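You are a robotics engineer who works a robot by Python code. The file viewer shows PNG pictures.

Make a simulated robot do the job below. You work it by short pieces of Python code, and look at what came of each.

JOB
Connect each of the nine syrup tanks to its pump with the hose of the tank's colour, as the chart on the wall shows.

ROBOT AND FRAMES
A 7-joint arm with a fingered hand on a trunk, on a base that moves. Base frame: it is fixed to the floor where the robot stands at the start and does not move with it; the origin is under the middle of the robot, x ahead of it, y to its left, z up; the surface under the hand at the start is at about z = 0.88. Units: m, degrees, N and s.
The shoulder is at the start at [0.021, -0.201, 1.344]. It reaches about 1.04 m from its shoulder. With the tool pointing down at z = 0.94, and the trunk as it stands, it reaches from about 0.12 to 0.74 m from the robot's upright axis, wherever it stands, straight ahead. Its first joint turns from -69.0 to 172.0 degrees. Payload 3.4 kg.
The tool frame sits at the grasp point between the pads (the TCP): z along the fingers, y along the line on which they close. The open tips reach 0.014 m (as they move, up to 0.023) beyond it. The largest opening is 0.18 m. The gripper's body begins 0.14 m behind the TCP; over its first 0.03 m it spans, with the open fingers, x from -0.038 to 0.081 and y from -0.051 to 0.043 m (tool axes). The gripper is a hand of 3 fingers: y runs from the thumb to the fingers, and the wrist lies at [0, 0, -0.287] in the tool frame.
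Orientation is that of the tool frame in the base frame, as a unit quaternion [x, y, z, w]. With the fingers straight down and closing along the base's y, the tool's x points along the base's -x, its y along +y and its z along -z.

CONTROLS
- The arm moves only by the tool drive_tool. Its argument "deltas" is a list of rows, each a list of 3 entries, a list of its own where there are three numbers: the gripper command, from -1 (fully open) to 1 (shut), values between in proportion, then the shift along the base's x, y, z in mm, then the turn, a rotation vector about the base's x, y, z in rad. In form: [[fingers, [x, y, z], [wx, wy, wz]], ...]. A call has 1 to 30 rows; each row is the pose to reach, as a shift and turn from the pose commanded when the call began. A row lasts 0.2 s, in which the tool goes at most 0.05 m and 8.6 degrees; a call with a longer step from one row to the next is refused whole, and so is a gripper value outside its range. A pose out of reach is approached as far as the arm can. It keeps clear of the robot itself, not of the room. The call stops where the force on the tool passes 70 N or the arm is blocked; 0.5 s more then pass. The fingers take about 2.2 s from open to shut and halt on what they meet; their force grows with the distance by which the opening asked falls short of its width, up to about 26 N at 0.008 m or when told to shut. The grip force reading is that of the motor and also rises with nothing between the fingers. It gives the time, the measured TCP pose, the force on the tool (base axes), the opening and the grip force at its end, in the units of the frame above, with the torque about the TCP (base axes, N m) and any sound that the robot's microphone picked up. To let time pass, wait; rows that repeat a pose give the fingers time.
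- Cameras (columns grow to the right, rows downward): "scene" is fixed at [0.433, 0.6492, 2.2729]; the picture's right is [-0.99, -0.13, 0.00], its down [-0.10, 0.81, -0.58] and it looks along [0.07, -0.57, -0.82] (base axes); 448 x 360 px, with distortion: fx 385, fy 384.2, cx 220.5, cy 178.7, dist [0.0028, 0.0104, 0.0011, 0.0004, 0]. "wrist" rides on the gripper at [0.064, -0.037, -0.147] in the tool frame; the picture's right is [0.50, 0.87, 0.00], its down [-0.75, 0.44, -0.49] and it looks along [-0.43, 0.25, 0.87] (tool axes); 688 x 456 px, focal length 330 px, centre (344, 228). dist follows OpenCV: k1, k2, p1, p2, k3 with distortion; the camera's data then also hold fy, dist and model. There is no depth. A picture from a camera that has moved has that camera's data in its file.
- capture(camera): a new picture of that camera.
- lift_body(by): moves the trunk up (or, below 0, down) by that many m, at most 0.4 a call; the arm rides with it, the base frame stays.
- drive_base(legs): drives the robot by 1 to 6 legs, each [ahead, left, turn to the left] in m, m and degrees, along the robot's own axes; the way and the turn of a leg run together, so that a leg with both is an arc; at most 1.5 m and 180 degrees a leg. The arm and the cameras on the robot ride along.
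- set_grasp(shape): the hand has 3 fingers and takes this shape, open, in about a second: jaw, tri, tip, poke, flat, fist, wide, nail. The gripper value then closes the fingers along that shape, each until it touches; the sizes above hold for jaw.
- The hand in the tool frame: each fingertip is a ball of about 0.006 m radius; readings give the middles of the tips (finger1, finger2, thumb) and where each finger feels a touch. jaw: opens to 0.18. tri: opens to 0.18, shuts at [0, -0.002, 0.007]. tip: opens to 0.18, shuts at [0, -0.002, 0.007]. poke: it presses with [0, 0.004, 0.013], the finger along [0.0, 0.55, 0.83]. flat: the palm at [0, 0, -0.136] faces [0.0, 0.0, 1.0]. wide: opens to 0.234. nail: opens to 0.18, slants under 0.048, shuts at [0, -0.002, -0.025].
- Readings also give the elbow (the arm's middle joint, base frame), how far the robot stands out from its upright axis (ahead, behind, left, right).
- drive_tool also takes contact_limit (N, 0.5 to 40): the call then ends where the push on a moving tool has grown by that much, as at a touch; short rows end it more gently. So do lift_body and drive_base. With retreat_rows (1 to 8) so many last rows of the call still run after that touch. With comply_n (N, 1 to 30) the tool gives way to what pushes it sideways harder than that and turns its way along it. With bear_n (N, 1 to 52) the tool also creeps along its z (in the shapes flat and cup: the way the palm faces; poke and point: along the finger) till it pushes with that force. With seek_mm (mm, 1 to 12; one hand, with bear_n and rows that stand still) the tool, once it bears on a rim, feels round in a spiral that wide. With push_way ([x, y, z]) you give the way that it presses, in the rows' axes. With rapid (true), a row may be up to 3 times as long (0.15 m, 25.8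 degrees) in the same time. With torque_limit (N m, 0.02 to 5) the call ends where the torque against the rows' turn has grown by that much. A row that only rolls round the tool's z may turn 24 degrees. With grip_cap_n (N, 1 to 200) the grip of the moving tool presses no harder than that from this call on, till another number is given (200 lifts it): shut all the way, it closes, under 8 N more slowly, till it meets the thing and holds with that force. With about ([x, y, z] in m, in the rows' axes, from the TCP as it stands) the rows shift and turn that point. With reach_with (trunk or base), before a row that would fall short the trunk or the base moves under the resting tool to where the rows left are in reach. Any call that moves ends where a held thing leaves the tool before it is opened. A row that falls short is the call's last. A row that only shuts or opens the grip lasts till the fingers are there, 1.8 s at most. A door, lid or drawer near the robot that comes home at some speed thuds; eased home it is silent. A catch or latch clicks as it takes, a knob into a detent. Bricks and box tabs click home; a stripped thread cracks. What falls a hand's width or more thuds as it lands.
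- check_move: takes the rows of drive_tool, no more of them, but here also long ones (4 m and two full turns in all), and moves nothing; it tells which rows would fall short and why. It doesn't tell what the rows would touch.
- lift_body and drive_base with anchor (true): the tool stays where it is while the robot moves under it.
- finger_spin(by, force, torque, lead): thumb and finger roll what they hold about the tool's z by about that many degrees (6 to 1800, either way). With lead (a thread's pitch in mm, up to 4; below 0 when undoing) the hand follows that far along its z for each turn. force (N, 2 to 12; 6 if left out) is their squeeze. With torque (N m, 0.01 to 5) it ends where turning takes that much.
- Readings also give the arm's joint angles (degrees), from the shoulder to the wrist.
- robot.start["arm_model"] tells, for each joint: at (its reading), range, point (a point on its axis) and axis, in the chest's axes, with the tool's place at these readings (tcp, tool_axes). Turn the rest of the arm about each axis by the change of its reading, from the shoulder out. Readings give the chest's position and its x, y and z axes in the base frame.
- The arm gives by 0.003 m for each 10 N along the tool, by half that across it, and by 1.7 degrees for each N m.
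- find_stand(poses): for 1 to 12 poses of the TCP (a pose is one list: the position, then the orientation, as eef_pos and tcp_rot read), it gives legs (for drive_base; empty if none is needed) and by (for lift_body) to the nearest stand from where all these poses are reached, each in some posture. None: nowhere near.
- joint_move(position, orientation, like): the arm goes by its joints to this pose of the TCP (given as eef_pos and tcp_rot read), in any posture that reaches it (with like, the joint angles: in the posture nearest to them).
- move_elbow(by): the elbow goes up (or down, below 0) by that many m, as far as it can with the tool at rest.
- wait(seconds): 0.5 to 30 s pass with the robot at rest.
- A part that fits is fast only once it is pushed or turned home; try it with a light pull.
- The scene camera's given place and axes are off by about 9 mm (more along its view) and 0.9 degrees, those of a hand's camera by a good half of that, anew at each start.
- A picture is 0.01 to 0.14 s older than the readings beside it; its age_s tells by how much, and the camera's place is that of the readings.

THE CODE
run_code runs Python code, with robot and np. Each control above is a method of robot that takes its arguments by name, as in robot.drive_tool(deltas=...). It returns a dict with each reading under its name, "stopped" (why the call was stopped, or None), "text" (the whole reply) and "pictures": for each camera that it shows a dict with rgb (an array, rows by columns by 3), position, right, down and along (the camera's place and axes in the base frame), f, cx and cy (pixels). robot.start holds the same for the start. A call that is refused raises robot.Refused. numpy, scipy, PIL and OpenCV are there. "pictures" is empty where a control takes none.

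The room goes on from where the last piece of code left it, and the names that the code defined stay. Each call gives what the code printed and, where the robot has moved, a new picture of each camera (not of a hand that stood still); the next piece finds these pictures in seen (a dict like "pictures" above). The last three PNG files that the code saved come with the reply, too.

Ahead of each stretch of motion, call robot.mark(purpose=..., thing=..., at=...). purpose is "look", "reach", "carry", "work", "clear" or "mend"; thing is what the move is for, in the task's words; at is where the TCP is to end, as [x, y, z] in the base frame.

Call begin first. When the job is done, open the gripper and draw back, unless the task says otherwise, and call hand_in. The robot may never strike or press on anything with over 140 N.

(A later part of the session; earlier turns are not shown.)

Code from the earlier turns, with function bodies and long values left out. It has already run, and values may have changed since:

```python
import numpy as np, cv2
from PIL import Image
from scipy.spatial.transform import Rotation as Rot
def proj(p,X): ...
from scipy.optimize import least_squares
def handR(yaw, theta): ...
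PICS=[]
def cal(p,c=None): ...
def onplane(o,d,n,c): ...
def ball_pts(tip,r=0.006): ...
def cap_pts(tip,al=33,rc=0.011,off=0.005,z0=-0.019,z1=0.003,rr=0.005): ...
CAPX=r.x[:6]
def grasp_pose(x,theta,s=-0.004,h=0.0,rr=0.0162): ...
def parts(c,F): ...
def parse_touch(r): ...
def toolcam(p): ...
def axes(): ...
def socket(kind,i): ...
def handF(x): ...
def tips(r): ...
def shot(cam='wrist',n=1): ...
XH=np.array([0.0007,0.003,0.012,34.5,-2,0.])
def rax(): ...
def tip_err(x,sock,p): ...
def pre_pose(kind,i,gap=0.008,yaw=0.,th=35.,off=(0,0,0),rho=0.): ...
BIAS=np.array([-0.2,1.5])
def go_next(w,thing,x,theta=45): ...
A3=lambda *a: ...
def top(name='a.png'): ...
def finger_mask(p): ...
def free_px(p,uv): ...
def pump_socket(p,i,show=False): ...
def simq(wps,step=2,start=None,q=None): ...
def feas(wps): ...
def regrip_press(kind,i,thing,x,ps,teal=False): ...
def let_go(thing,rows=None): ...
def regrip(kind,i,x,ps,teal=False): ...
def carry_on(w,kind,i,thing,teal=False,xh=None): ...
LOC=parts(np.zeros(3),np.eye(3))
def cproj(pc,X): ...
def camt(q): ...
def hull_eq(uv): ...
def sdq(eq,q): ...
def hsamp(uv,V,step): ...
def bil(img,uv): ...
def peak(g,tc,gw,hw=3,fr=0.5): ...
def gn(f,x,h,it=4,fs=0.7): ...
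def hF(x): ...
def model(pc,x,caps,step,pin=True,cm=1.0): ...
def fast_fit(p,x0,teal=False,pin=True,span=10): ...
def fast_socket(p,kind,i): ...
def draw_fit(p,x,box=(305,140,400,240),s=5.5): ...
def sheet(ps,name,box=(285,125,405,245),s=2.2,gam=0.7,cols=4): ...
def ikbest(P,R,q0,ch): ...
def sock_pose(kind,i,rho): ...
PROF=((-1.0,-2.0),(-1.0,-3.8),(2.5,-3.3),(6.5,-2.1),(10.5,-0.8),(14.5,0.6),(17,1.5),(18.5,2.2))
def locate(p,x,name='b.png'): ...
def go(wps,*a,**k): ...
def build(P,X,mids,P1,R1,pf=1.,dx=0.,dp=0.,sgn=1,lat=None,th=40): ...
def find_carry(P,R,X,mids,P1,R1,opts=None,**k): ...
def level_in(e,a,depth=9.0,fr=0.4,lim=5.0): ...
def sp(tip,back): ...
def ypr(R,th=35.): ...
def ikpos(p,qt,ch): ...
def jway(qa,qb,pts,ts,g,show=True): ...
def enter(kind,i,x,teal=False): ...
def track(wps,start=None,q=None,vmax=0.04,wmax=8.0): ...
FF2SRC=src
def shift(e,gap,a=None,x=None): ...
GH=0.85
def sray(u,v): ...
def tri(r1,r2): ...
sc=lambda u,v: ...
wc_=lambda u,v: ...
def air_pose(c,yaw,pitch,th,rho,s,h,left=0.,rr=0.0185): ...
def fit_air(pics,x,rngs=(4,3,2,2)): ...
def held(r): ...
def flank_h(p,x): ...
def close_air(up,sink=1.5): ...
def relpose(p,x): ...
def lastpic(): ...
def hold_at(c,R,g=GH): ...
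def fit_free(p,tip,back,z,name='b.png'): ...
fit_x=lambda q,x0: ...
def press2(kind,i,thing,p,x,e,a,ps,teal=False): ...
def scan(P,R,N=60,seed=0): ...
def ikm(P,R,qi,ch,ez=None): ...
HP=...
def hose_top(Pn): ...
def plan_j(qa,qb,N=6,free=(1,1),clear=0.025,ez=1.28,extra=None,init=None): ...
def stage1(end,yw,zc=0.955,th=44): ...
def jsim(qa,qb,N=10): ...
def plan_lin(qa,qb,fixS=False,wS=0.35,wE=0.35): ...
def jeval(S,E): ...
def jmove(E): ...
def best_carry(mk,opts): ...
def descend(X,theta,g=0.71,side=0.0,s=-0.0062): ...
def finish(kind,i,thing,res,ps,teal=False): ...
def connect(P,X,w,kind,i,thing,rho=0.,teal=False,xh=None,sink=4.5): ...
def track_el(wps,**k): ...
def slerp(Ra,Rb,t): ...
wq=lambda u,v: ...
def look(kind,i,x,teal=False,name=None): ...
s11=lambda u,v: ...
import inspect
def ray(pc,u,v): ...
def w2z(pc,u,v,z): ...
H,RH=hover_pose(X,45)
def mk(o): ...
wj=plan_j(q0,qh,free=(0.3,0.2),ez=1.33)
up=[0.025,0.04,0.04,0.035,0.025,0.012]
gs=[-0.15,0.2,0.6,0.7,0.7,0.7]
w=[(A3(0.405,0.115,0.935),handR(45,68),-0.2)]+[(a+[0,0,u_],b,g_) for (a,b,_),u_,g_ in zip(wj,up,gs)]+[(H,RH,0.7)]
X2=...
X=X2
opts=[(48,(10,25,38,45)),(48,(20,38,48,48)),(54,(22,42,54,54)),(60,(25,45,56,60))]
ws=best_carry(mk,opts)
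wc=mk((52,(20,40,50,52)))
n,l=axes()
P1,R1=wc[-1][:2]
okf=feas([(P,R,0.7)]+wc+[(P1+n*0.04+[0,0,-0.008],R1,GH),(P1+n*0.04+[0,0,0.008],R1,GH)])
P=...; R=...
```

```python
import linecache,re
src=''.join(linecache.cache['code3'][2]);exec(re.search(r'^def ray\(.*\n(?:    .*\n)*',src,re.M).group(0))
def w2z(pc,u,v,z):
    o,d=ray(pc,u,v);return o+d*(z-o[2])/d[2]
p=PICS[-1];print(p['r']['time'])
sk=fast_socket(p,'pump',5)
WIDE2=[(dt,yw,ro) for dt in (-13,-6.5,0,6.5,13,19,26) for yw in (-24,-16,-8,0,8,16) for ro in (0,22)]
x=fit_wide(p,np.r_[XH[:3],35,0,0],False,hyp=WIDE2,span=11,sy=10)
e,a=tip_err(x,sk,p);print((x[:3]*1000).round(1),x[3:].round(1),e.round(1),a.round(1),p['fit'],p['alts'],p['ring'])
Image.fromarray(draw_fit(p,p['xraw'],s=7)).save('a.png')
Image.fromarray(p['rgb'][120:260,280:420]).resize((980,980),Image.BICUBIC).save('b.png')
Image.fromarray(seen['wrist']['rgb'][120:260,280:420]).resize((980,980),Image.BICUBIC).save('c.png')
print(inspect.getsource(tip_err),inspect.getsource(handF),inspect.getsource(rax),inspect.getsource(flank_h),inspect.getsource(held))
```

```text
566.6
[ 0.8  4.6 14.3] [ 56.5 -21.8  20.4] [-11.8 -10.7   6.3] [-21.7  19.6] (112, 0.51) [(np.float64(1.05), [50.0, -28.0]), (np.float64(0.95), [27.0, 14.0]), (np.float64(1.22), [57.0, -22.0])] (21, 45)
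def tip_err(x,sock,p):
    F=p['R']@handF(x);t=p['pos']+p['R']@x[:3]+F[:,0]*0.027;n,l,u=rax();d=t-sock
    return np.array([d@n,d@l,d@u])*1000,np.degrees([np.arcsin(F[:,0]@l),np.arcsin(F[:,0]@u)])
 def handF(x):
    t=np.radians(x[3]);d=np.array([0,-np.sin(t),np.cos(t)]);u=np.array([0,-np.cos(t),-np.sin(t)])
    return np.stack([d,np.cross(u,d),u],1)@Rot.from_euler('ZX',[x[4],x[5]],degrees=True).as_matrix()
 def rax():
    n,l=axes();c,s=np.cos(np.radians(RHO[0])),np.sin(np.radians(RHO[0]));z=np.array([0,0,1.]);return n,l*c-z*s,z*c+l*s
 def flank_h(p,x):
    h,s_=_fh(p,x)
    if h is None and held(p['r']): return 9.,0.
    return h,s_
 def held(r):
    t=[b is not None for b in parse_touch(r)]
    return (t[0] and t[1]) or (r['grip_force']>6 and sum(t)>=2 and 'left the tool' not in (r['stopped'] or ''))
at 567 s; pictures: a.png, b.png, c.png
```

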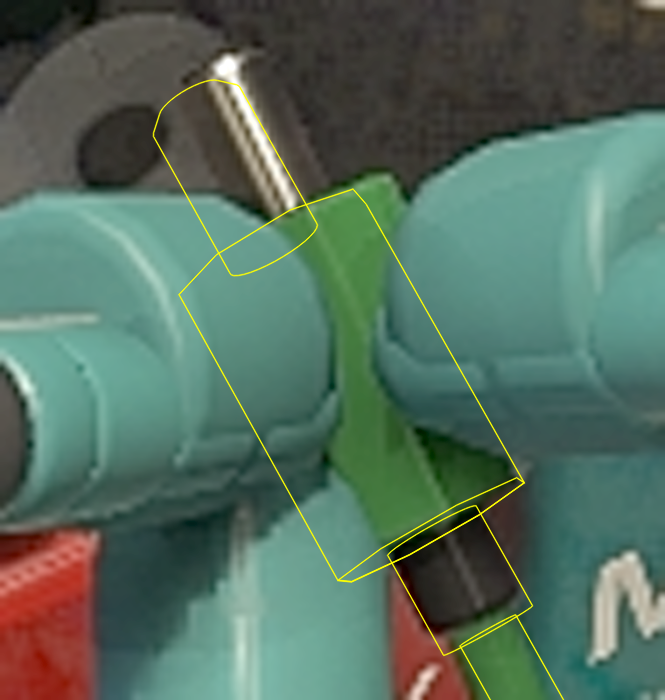

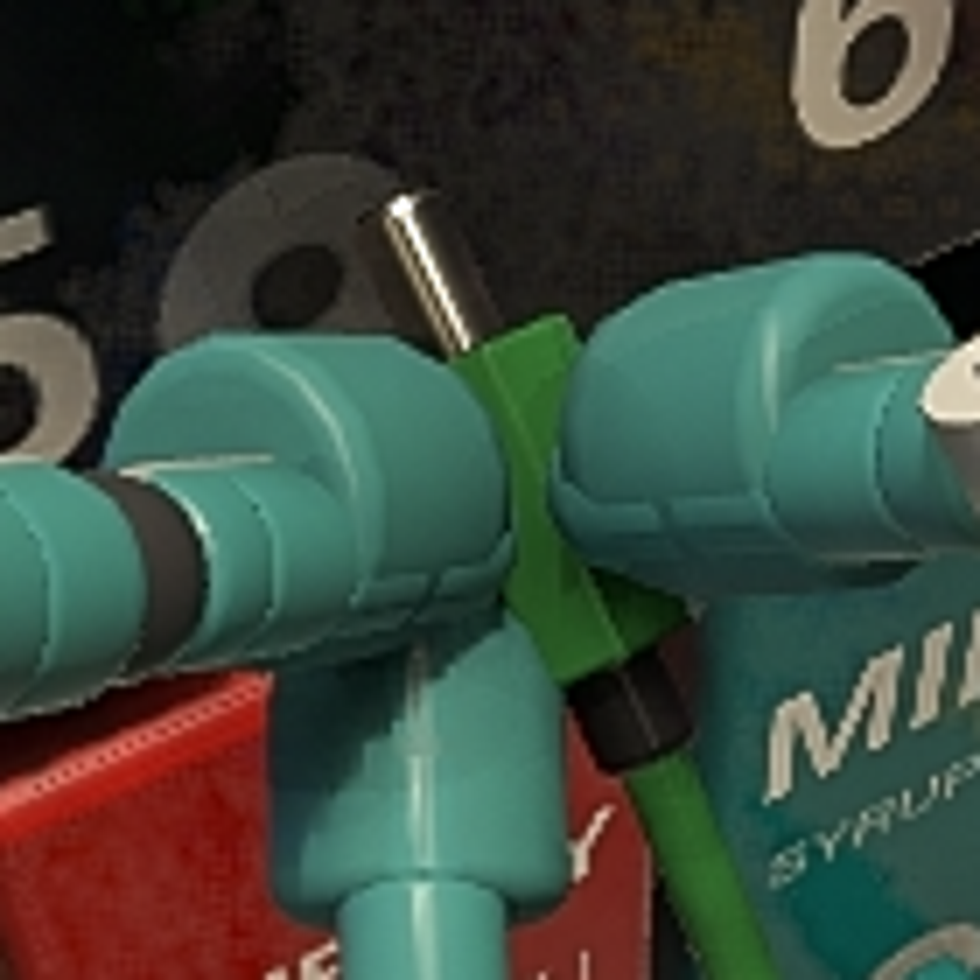

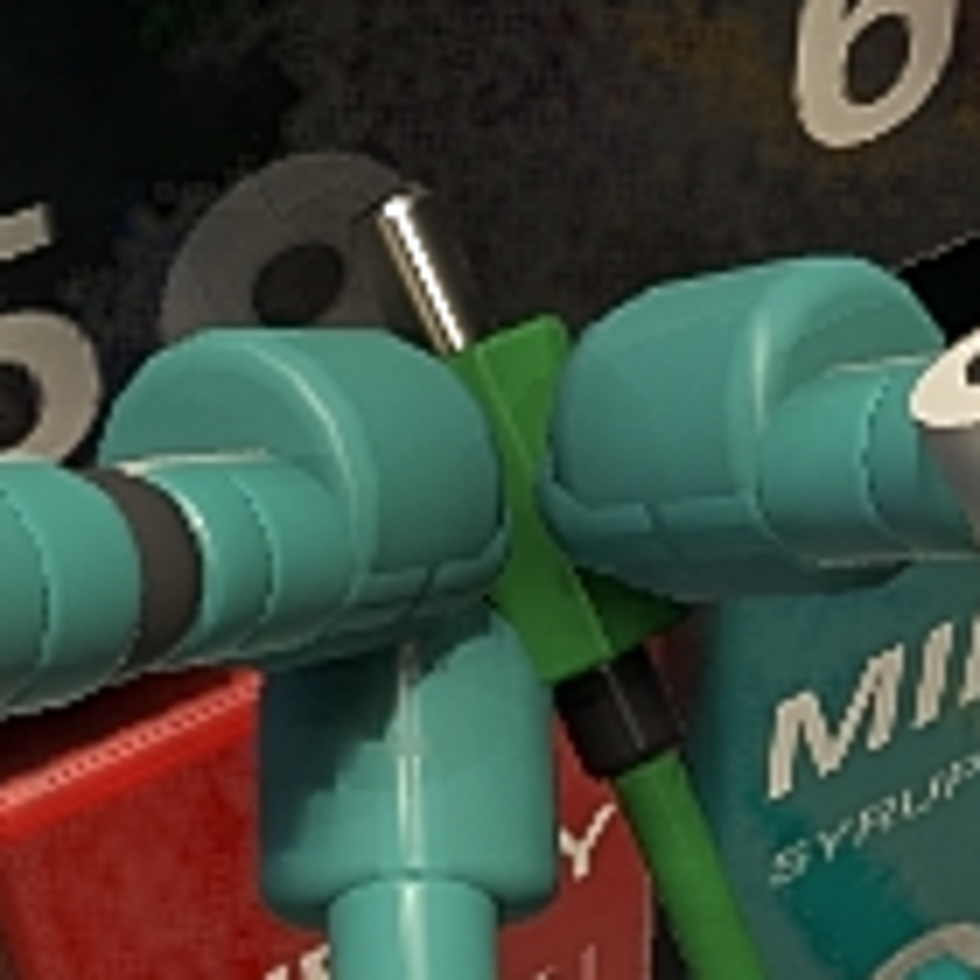

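```python
Image.fromarray(seen['scene']['rgb'][120:250,170:320]).resize((1200,1040),Image.LANCZOS).save('a.png')
Image.fromarray(seen['wrist']['rgb']).resize((1376,912),Image.LANCZOS).save('b.png')
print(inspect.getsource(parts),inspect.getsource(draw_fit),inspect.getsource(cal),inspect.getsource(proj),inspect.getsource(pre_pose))
print(FF2SRC)
print(HP)
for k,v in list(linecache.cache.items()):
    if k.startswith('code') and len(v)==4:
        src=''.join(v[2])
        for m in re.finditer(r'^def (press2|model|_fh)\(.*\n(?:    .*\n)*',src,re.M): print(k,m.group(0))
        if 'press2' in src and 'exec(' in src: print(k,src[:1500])
```

```text
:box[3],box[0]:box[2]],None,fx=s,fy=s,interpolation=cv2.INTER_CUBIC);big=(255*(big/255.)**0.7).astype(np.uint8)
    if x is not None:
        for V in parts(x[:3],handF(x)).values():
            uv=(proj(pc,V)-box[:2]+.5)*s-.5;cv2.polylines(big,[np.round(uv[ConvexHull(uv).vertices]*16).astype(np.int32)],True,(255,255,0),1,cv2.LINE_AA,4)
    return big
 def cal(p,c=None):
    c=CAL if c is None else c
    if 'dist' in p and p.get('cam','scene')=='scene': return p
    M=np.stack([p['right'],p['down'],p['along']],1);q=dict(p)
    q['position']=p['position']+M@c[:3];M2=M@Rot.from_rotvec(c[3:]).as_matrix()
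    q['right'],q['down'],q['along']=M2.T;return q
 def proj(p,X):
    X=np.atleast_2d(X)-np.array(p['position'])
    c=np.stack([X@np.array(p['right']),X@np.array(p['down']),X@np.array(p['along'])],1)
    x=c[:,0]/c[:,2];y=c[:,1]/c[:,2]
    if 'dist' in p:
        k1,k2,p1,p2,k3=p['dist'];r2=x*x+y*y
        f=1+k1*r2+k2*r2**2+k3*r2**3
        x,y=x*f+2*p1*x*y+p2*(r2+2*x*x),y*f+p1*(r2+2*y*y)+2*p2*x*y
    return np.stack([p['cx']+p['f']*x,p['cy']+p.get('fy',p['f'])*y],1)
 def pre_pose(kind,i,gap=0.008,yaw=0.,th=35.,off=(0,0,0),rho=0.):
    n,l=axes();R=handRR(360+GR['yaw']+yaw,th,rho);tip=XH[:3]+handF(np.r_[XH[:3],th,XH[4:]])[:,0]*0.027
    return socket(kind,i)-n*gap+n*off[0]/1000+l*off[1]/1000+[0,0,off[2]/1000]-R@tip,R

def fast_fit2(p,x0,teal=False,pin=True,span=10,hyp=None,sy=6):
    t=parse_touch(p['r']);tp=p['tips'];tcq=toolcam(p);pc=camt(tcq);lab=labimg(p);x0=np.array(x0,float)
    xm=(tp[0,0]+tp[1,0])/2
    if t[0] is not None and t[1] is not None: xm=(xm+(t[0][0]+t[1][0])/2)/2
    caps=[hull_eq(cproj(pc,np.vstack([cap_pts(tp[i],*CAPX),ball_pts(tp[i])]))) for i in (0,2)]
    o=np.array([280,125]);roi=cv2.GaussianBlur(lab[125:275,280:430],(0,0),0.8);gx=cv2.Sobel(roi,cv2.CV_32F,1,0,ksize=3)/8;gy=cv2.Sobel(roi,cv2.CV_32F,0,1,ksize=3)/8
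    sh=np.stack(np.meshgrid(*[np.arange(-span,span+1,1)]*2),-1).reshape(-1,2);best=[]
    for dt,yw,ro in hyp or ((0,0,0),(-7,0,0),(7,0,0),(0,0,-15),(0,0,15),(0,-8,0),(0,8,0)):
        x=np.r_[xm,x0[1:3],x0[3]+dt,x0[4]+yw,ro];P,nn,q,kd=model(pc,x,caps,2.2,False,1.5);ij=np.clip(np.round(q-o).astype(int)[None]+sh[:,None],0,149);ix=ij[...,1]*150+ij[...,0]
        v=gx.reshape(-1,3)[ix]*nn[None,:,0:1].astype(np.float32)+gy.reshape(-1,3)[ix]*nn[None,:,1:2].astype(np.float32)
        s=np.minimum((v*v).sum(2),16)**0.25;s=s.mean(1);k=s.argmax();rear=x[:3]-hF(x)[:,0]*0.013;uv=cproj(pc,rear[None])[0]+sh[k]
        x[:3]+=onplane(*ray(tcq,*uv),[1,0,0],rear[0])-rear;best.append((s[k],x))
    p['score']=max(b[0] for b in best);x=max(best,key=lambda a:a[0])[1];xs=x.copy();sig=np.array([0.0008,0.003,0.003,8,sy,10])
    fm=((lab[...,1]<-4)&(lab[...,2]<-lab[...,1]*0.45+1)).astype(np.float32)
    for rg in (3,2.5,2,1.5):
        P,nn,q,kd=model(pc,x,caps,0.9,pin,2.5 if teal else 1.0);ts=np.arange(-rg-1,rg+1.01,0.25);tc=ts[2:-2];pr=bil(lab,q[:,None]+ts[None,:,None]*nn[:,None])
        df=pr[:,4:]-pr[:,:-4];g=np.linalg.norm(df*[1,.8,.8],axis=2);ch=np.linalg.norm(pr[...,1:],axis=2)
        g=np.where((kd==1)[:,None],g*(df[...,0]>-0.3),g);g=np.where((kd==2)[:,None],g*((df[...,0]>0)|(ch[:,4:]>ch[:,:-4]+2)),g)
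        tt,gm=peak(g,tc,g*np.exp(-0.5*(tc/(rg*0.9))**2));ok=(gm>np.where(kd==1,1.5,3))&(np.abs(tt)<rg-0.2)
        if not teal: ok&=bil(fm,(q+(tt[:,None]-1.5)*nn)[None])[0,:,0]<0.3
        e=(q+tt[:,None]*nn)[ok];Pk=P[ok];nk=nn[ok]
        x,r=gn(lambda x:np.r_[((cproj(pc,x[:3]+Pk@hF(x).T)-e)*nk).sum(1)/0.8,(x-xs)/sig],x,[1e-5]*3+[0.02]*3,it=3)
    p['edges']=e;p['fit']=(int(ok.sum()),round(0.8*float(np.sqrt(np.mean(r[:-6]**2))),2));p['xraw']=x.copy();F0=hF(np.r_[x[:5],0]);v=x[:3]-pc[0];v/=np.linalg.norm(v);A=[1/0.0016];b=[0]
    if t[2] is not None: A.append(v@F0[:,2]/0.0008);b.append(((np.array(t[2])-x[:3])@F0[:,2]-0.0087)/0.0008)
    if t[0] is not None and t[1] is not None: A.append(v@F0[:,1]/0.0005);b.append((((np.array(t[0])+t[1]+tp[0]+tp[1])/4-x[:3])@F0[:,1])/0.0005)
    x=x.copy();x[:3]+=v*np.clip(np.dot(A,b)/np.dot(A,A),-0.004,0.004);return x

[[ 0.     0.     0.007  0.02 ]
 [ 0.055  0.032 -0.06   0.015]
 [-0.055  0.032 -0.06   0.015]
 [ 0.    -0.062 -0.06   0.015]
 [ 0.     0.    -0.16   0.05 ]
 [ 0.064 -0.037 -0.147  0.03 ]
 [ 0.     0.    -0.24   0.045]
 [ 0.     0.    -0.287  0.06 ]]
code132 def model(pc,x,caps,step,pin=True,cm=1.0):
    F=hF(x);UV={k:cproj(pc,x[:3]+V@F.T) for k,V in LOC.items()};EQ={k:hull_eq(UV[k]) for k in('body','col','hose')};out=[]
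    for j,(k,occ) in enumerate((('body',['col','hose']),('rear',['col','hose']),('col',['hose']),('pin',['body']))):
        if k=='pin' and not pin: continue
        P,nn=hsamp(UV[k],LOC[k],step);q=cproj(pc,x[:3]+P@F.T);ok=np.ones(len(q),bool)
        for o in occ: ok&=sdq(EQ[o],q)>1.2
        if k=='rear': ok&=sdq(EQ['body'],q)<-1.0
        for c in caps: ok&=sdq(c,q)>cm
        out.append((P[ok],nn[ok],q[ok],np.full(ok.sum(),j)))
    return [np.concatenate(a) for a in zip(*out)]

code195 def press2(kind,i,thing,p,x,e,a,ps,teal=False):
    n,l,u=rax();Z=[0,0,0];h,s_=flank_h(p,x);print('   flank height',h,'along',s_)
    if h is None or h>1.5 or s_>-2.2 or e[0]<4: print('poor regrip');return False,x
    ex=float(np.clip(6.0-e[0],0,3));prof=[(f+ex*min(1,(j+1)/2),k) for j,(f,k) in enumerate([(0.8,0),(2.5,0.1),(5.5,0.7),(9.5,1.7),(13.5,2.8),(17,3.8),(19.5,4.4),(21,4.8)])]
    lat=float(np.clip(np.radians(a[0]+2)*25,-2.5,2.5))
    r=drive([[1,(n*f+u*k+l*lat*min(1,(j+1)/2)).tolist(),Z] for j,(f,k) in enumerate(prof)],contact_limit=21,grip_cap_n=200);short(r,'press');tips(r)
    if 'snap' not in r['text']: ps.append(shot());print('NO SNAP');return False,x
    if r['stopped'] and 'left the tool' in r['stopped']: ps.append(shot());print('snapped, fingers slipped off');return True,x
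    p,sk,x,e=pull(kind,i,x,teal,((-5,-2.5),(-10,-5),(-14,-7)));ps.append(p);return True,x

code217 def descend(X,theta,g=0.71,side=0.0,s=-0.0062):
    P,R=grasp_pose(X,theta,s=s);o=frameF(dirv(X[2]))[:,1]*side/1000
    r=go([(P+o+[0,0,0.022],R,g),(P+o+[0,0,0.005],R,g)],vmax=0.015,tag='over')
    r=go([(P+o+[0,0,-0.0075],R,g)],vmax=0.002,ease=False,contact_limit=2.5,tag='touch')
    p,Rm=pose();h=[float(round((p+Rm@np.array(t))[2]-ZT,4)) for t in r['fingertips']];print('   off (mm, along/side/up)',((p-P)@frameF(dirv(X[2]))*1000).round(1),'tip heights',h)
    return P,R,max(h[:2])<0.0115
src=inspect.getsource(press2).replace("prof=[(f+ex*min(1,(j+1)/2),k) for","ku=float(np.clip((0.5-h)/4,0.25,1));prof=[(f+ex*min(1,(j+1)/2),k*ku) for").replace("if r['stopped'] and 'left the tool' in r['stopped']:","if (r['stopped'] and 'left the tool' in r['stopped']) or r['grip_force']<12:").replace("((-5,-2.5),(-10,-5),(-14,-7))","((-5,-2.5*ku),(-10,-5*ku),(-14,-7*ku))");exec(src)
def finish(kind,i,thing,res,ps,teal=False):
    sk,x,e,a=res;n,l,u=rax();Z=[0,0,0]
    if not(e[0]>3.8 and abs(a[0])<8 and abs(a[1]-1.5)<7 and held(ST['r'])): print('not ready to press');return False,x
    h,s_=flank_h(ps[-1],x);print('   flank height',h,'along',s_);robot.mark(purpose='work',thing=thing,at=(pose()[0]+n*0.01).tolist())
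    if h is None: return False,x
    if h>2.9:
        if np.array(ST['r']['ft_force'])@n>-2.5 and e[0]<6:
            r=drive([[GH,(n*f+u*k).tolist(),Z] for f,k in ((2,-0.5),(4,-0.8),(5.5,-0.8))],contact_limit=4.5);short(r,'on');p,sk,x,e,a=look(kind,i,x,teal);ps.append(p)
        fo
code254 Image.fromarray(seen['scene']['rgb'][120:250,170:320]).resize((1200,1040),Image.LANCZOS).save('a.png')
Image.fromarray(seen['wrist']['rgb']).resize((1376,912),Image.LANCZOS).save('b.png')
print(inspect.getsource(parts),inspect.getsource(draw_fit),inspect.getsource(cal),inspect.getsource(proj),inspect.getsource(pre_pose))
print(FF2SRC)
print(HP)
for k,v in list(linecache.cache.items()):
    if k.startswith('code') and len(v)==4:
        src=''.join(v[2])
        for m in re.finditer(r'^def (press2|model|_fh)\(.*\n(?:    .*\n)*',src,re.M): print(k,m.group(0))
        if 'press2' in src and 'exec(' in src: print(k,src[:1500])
at 567 s; pictures: a.png, b.png
```

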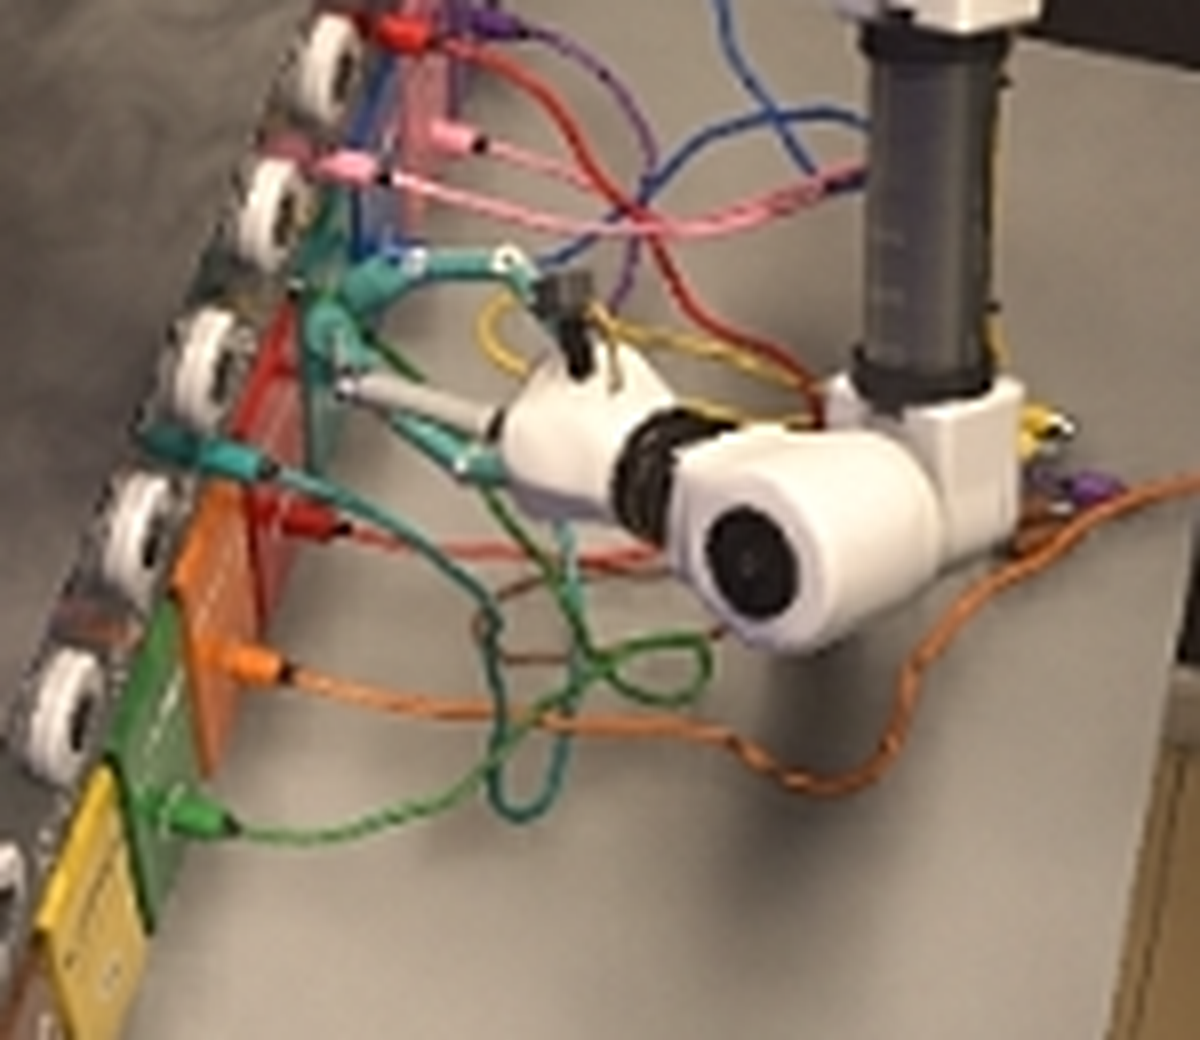

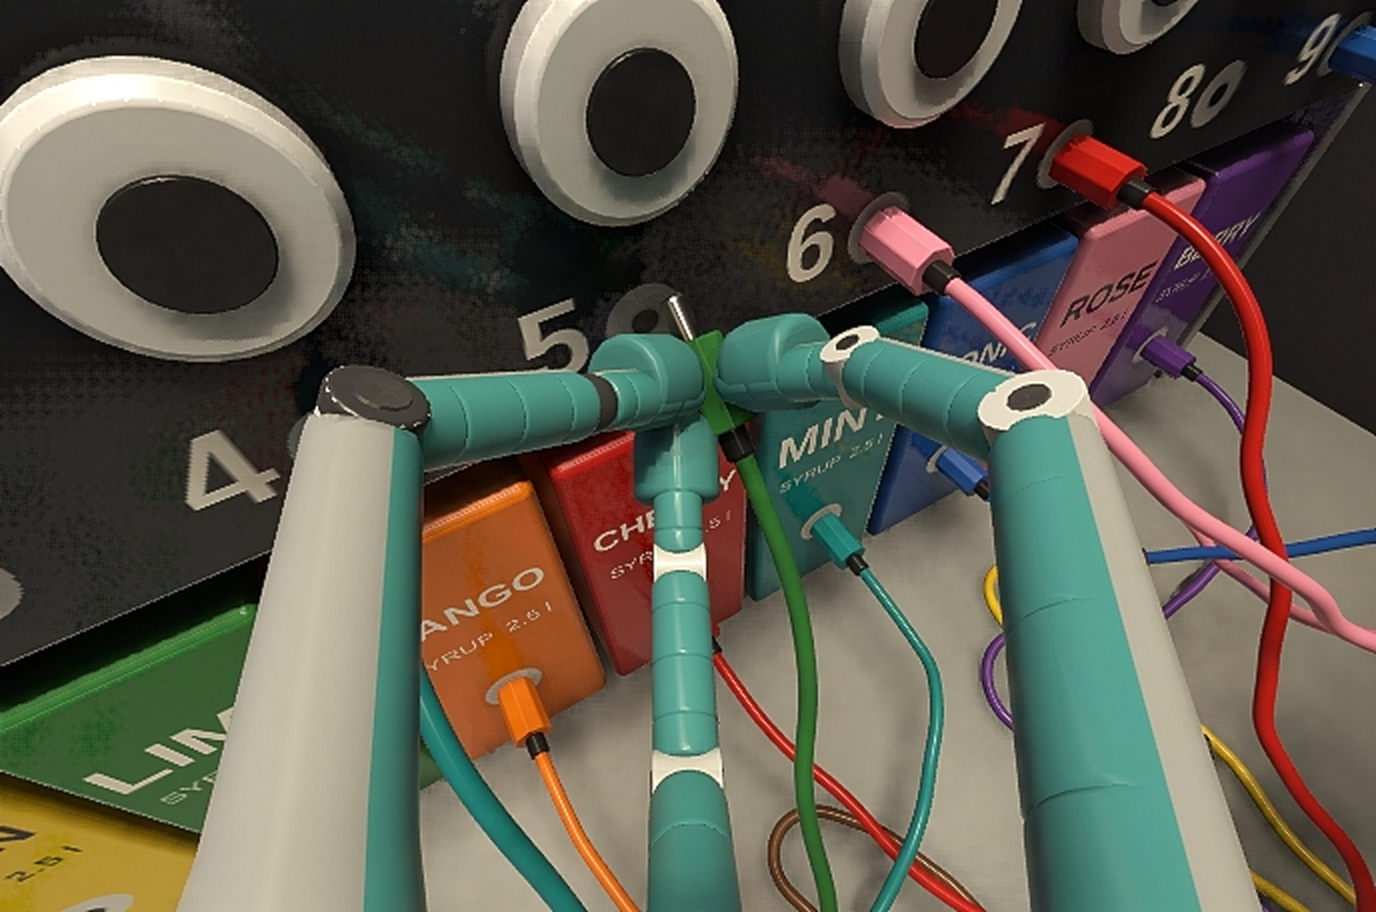

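```python
n,l=axes();SK={(k,i):socket(k,i) for k in('tank','pump') for i in range(1,10)}
for q in PICS:
    if 'x' in q and q.get('cam')=='wrist' and len(q['x'])==6:
        x_=q['x'];F=q['R']@handF(x_);t=q['pos']+q['R']@x_[:3]+F[:,0]*0.027
        key=min(SK,key=lambda k:np.linalg.norm(SK[k]-t));d=(t-SK[key])*1000
        if key[0]=='pump': print('%.1f'%q['r']['time'],key,'tip',np.round([d@n,d@l,d[2]],1),'yaw/pitch',np.degrees([np.arcsin(F[:,0]@l),np.arcsin(F[2,0])]).round(0),'x',(x_[:3]*1000).round(1),x_[3:5].round(0),'F %.1f'%(np.array(q['r']['ft_force'])@n),'w',q['r']['gripper_width'],[b is not None for b in parse_touch(q['r'])])
print({k:(v.min(0).round(4),v.max(0).round(4)) for k,v in LOC.items()},CAPX)
```

```text
384.0 ('pump', 6) tip [-11.3  -1.2   1.3] yaw/pitch [2. 1.] x [-0.3  5.3  9.7] [34.  2.] F 0.4 w 0.0128 [True, True, True]
384.0 ('pump', 6) tip [-10.5   2.3   2.8] yaw/pitch [8. 7.] x [ 0.5  5.4 11.3] [33. 10.] F 0.4 w 0.0128 [True, True, True]
391.6 ('pump', 6) tip [-10.7   9.1   2. ] yaw/pitch [16.  3.] x [ 0.5  6.7 12.5] [25. 12.] F -0.3 w 0.0107 [True, True, True]
431.2 ('pump', 6) tip [-6.3  2.7  5.2] yaw/pitch [7. 5.] x [-0.1  1.6 14.4] [32.  8.] F -0.5 w 0.014 [True, True, True]
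432.9 ('pump', 6) tip [-7.6  1.6  3.2] yaw/pitch [7. 3.] x [ 0.6  4.5 13.2] [30. 10.] F 0.1 w 0.0148 [True, True, False]
435.3 ('pump', 6) tip [ 2.9 -0.7  1. ] yaw/pitch [5. 2.] x [ 0.2  4.  14.8] [32.  9.] F 0.9 w 0.0143 [True, True, False]
437.0 ('pump', 6) tip [ 5.5 -0.8  1.5] yaw/pitch [3. 1.] x [ 1.2  4.6 14. ] [32.  7.] F -2.1 w 0.0139 [True, True, False]
438.2 ('pump', 6) tip [7.2 5.1 0. ] yaw/pitch [5. 2.] x [-0.1  6.9 15.1] [31.  8.] F -7.6 w 0.0138 [True, True, False]
441.0 ('pump', 6) tip [ 5.6 -1.9  1.3] yaw/pitch [3. 0.] x [ 1.3 -1.8  3.2] [31.  6.] F 2.4 w 0.0204 [True, True, True]
443.1 ('pump', 6) tip [ 6.8 -1.2  2. ] yaw/pitch [ 2. -0.] x [2.  1.9 2. ] [32.  5.] F -5.6 w 0.0216 [True, True, True]
445.2 ('pump', 6) tip [ 7.8 -0.4  0.9] yaw/pitch [2. 2.] x [1.  3.1 9. ] [33.  6.] F 1.8 w 0.0142 [True, True, True]
449.1 ('pump', 6) tip [18.8 -4.6  0.8] yaw/pitch [-4. -5.] x [-0.5  3.  17.4] [33. -3.] F 2.4 w 0.005 [False, False, True]
504.6 ('pump', 4) tip [-5.2  0.1  7.2] yaw/pitch [2. 5.] x [-1.   1.9 12.5] [37.  5.] F 0.0 w 0.0184 [True, True, True]
506.0 ('pump', 4) tip [-5.3 -2.2  2.1] yaw/pitch [-1.  2.] x [-0.5  1.7 12.3] [37.  4.] F 0.4 w 0.0185 [True, True, True]
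507.5 ('pump', 4) tip [-0.6 -0.  -1.5] yaw/pitch [ 1. -1.] x [ 0.7  3.7 12. ] [33.  3.] F -0.5 w 0.0181 [True, True, True]
508.3 ('pump', 4) tip [-4.2 -0.2 -2.1] yaw/pitch [ 1. -1.] x [ 1.   3.3 11.6] [34.  3.] F -0.3 w 0.0178 [True, True, True]
510.9 ('pump', 4) tip [ 3.6 -0.3  1. ] yaw/pitch [ 1. -2.] x [ 0.6  3.8 12.5] [33.  2.] F 0.7 w 0.0178 [True, True, True]
514.3 ('pump', 4) tip [14.8 -2.1  0.8] yaw/pitch [-4.  2.] x [ 0.6  2.2 13.2] [39.  1.] F 4.9 w 0.0187 [True, True, True]
530.8 ('pump', 5) tip [-10.5  -3.8  -0.2] yaw/pitch [-6.  1.] x [ 1.3  7.7 10.5] [32. -5.] F 0.8 w 0.0188 [True, True, True]
{'body': (array([-0.013, -0.008, -0.008]), array([0.013, 0.008, 0.008])), 'rear': (array([-0.013, -0.008, -0.008]), array([-0.013,  0.008,  0.008])), 'pin': (array([ 0.013, -0.004, -0.004]), array([0.027, 0.004, 0.004])), 'col': (array([-0.022, -0.004, -0.004]), array([-0.013,  0.004,  0.004])), 'hose': (array([-0.034 , -0.0025, -0.0025]), array([-0.022 ,  0.0025,  0.0025]))} [30.5014  0.0116  0.0055 -0.018   0.0063  0.0102]
at 567 s; pictures: none, as the robot has not moved
```

```python
p=PICS[-1];tcq=toolcam(p);pc=camt(tcq);print(tcq.keys())
for uv in [(187,198),(301,198),(422,171),(516,197),(340,282),(342,383)]:
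    o,d=ray(tcq,*uv)
    if uv[0]<320: print('thumb',onplane(o,d,[1,0,0],0.006).round(4))
    elif uv[0]>400: print('f1',onplane(o,d,[0.5,-0.866,0],0.006).round(4))
    else: print('f2',onplane(o,d,[-0.5,-0.866,0],0.0).round(4))
pw=cal(p)
# rotor: cap centre for pumps 4 and 5 lies above the socket
for i,uv in ((4,(93,122)),(5,(320,56)),(6,(479,13))):
    o,d=ray(pw,*uv);s_=socket('pump',i);X_=onplane(o,d,l,s_@l);print(i,((X_-s_)@n).round(4),(X_-s_)[2].round(4))
def manual_fit(p,x0,pts):
    pc=camt(toolcam(p))
    def f(x):
        F=hF(x);res=[]
        for k,uvs in pts.items():
            EQ=hull_eq(cproj(pc,x[:3]+LOC[k]@F.T));res+=list(sdq(EQ,np.array(uvs,float))/0.6)
        t=parse_touch(p['r']);F0=hF(np.r_[x[:5],0]);m=(np.array(t[0])+t[1])/2
        ax=np.array(t[0])-t[1];ax/=np.linalg.norm(ax)
        return np.r_[res,((m-x[:3])@F0[:,1])/0.0004,(x[3]-x0[3])/10,(x[4]-x0[4])/10]
    s=least_squares(f,x0,x_scale=[1e-3]*3+[2]*3);return s.x,s.fun
B=lambda a:[(280+(u_+.5)/7-.5,120+(v_+.5)/7-.5) for u_,v_ in a]
pts={'pin':B([(368,232),(420,335),(443,200),(503,318),(400,194)]),'body':B([(566,314),(520,330),(585,350),(694,608),(560,675),(512,603),(660,630)]),'col':B([(570,692),(606,762),(655,648),(690,722),(650,752)])}
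for ro in (0,15,30):
    xm,res=manual_fit(p,np.r_[0.001,0.004,0.014,60,-25,ro],pts);print((xm[:3]*1000).round(1),xm[3:].round(1),np.round(res,1))
Image.fromarray(draw_fit(p,xm,s=7)).save('a.png');print(tip_err(xm,sk,p))
```

```text
dict_keys(['position', 'right', 'down', 'along', 'f', 'cx', 'cy', 'age_s', 'rgb', 'pos', 'R', 'tips', 'cam', 'r', 'lab', 'fmask', 'ring', 'alts', 'edges', 'fit', 'xraw'])
thumb [ 0.006  -0.0568 -0.0676]
thumb [ 0.006  -0.0251 -0.0324]
f1 [ 0.0373  0.0146 -0.0205]
f1 [ 0.0534  0.0239 -0.0675]
f2 [ 0.1227 -0.0708 -0.2386]
f2 [ 0.264  -0.1524 -0.3172]
4 -0.0064 0.0634
5 -0.0182 0.0687
6 -0.0169 0.0663
[ 0.7  6.6 21.5] [ 61.7 -29.1 -64.3] [ 0.3 -1.7 -2.3 -2.1  1.  -0.2 -0.4 -0.  -0.8  0.1 -6.5  0.3  1.4  0.6
 -1.9 -1.6 -0.6 -1.8  0.2 -0.4]
[ 0.7  6.6 21.4] [ 61.1 -28.9 -19. ] [ 0.4 -1.6 -2.2 -2.1  1.1 -0.2 -0.5 -0.  -0.8  0.2 -6.5  0.4  1.4  0.5
 -1.9 -1.6 -0.7 -1.8  0.1 -0.4]
[ 0.7  6.6 21.7] [ 62.8 -29.5  25.2] [ 0.  -1.7 -2.5 -2.   0.8 -0.2 -0.2 -0.  -0.8 -0.1 -6.5  0.1  1.4  0.6
 -1.9 -1.6 -0.6 -1.8  0.3 -0.4]
(array([ -9.4122, -13.73  ,   2.1261]), array([-29.3873,  23.5349]))
at 567 s; pictures: a.png
```

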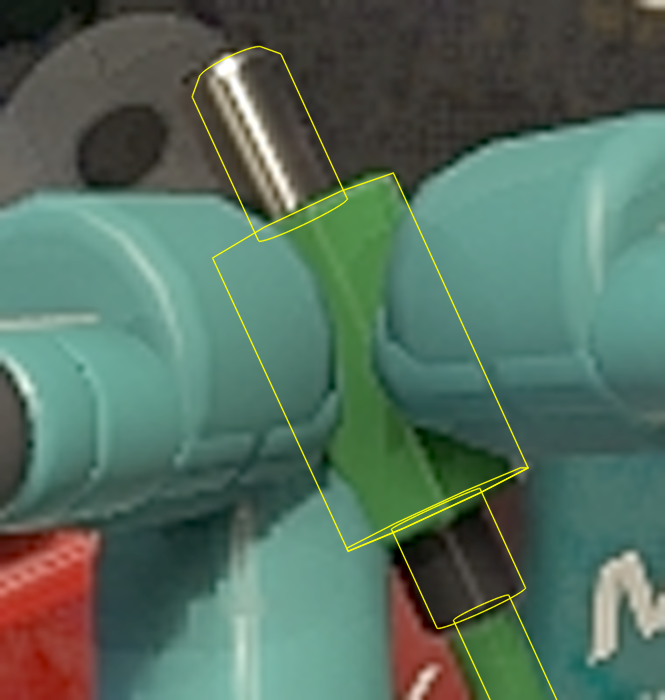

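```python
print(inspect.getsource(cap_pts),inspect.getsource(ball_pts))
from scipy.spatial import ConvexHull
from scipy.optimize import linprog
def gapd(A,Bp):
    # signed gap between two convex sets (LP over separating directions sampled)
    A_=A[ConvexHull(A).vertices];B_=Bp
    dirs=DIRS;return ((A_@dirs.T).min(0)-(B_@dirs.T).max(0)).max()
g_=np.random.default_rng(1).normal(size=(20000,3));DIRS=g_/np.linalg.norm(g_,axis=1)[:,None]
def gaps(q,x):
    tp=q['tips'];B_=x[:3]+LOC['body']@hF(x).T
    return np.array([gapd(np.vstack([cap_pts(tp[i],*CAPX),ball_pts(tp[i])]),B_) for i in range(3)])*1000
for q in PICS:
    if 'x' in q and q.get('cam')=='wrist' and len(q['x'])==6 and q['r']['time'] in (432.9,435.3,437.0,504.6,506.0,510.9,431.2): print(q['r']['time'],gaps(q,q['x']).round(1),q['x'][5].round(0),np.array([b for b in parse_touch(q['r'])[:2]]).round(4).tolist(),q['tips'][:2].tolist())
pts['body']=B([(566,314),(520,330),(585,350),(694,608),(660,630),(590,668)]);pts['pin']=B([(362,228),(418,338),(447,197),(507,318),(402,196)])
xm,res=manual_fit(p,np.r_[0.001,0.004,0.014,60,-25,22],pts);print(xm,res.round(1))
v=xm[:3]-pc[0];v/=np.linalg.norm(v)
for dd in (0,-2,-4,-6,-8,-10):
    x_=xm.copy();x_[:3]+=v*dd/1000;print(dd,(x_[:3]*1000).round(1),[gaps(p,np.r_[x_[:5],ro]).round(1) for ro in (0,22)])
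```

```text
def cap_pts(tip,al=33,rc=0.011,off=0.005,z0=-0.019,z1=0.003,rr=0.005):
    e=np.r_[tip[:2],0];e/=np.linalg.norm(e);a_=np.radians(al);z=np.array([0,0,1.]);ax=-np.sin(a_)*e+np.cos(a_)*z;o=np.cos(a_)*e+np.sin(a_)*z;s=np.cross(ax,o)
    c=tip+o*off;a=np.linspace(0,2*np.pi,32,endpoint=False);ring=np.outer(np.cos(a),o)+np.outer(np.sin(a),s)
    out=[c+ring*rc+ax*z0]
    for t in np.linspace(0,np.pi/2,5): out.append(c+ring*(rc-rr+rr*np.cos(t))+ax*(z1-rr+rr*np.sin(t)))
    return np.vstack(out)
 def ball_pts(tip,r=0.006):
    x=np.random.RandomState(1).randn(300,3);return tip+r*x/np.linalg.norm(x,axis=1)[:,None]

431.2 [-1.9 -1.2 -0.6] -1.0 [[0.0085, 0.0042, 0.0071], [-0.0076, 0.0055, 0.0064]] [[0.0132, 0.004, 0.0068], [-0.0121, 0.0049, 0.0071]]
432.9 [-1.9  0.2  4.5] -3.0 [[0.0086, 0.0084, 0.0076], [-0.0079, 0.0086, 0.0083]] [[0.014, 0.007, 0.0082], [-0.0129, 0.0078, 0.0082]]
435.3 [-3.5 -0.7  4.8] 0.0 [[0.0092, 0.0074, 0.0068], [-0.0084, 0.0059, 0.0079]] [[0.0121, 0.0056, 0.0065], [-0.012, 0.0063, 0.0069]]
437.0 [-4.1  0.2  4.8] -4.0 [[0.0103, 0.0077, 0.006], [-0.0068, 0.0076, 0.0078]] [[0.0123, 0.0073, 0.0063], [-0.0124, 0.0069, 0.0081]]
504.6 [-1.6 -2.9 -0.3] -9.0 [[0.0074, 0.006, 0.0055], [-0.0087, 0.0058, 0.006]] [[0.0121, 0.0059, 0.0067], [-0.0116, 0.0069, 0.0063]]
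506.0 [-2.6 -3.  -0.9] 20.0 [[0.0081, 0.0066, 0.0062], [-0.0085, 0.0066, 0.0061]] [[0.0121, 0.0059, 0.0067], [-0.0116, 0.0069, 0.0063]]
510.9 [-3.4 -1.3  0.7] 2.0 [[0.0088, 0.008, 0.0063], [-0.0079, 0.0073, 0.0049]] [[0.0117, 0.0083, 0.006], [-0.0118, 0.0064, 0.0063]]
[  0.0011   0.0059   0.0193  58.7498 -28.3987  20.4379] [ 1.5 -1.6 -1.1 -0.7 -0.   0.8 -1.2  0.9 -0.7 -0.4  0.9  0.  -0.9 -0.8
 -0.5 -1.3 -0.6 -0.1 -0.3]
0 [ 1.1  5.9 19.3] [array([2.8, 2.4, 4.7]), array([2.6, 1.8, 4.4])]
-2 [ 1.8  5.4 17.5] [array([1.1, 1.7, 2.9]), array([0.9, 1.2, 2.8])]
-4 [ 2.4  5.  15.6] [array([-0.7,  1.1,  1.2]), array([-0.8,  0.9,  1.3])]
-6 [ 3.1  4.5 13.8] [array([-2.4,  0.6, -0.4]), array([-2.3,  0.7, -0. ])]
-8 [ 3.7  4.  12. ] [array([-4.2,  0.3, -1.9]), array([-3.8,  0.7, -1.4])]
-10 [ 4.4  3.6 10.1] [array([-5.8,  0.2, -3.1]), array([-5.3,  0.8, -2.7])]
at 567 s; pictures: none, as the robot has not moved
```

```python
xg=xm.copy();xg[:3]+=v*-0.005
def wtip(q,x,sk):
    F=q['R']@handF(x);t=q['pos']+q['R']@x[:3]+F[:,0]*0.027;d=(t-sk)*1000
    return np.array([d@n,d@l,d[2]]),np.degrees([np.arctan2(F[:,0]@l,F[:,0]@n),np.arcsin(F[2,0])]),t
def hand_clear(Pp,Rr):
    out=[]
    for pt,rad in (((0,-0.057,-0.068),0.010),((0,-0.025,-0.032),0.008),((0,-0.012,-0.004),0.012),((0.064,-0.037,-0.147),0.028),((0.053,0.024,-0.0675),0.01)):
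        Q=Pp+Rr@np.array(pt);best=(socket('pump',5)-Q)@n-rad
        for i in range(1,10):
            d=Q-socket('pump',i)-[0,0,0.067];rho=np.hypot(d@l,d[2]);best=min(best,np.hypot(max(rho-0.031,0),max(-(d@n)-0.018,0))-rad)
        out.append(round(best*1000))
    return out
def aim(q,x,sk,tgt,dpitch=0.,dyaw=0.):
    e,a,t=wtip(q,x,sk);Rd=Rot.from_rotvec(np.radians(l*dpitch+np.array([0,0,dyaw]))).as_matrix()
    t2=sk+(n*tgt[0]+l*tgt[1]+np.array([0,0,tgt[2]]))/1000;return t2+Rd@(q['pos']-t),Rd@q['R']
print(wtip(p,xg,sk)[:2],(sk-socket('pump',5))*1000)
for dp in (0,10,13,16,20,25):
    Pp,Rr=aim(p,xg,sk,(6,0,1),dp);print(dp,hand_clear(Pp,Rr),feas([(Pp,Rr,GH)])[0])
Pp,Rr=aim(p,xg,sk,(-6,0,2),13)
robot.mark(purpose='carry',thing='lime hose plug into pump 5',at=Pp.tolist())
r=go([(Pp,Rr,GH)],vmax=0.004,wmax=2.5);tips(r)
p=shot();sk=fast_socket(p,'pump',5);print((sk-socket('pump',5))*1000,p['ring'],wtip(p,xg,sk)[:2])
Image.fromarray(draw_fit(p,xg,s=7)).save('a.png');Image.fromarray(p['rgb'][120:260,280:420]).resize((980,980),Image.BICUBIC).save('b.png')
```

```text
(array([-13.0979,  -4.6282,  16.0084]), array([-1.2262, 35.9944])) [-1.2491 -1.7823  0.6422]
0 [21, 30, 11, 81, 67] True
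10 [13, 25, 11, 67, 58] True
13 [10, 23, 10, 64, 55] True
16 [7, 22, 10, 60, 51] True
20 [3, 19, 10, 51, 46] True
25 [-2, 16, 9, 37, 39] True
go t 568.5 pos [0.6167, -0.199, 1.1242] F [0.2, -0.3, 0.7] w 0.0135 grip 0.0 [] STOP: stopped in row 1: the held thing left the tool; the commanded pose is now the measured one
   tips [[10.9, 5.0, 7.0], [-10.6, 5.8, 7.2], [0.0, -13.1, 7.4]] D 18.5
[-1.3276 -1.6835  0.7243] (25, 44) (array([-12.9113,  -4.8061,  15.5018]), array([-1.2222, 35.9365]))
at 569 s; pictures: scene, wrist, a.png, b.png
```

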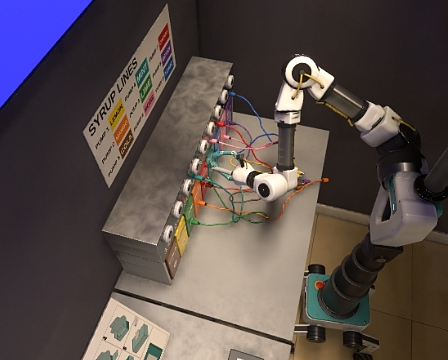

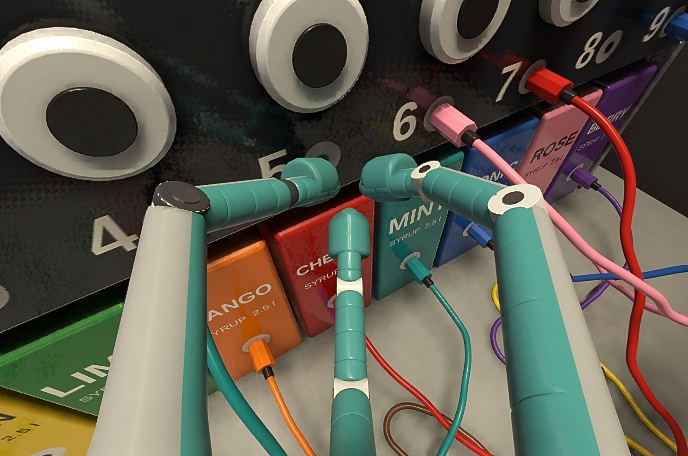

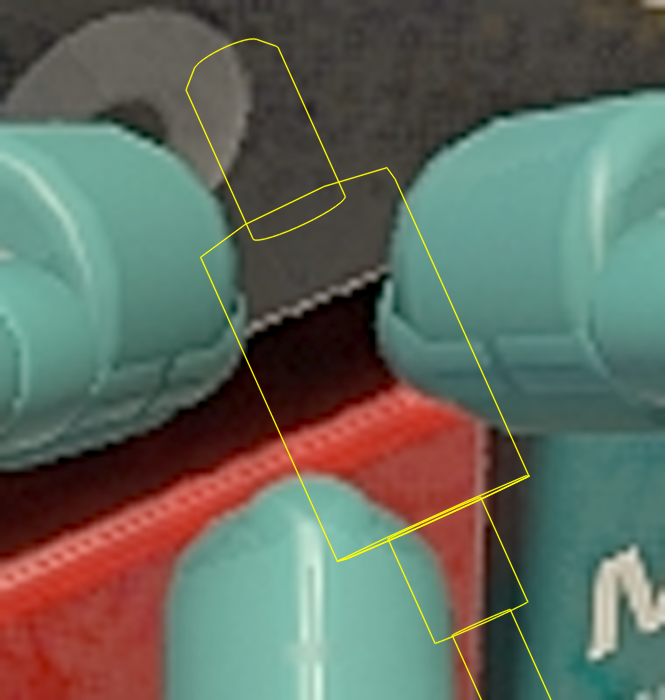

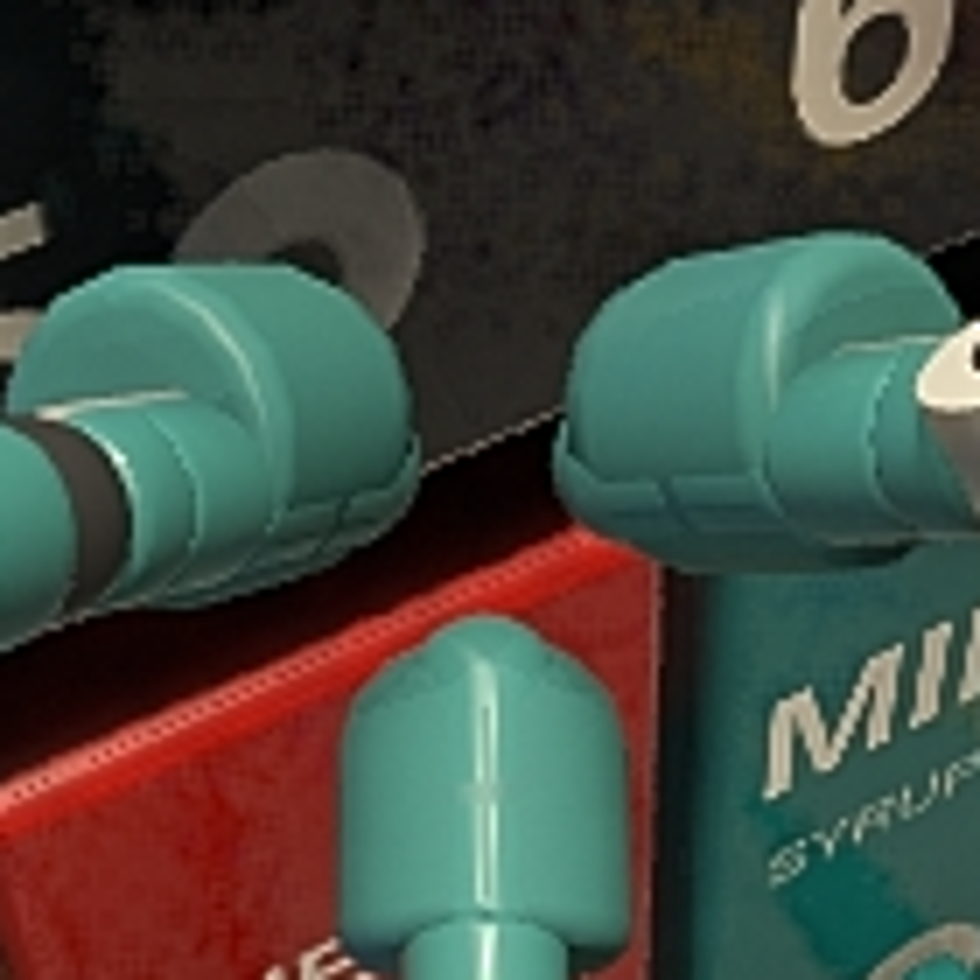

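```python
pS=top('a.png')
Image.fromarray(pS['rgb'][120:270,170:340]).resize((1190,1050),Image.LANCZOS).save('b.png')
p=shot(n=2);Image.fromarray(p['rgb']).resize((1376,912),Image.LANCZOS).save('c.png')
```

```text
at 569 s; pictures: a.png, b.png, c.png
```

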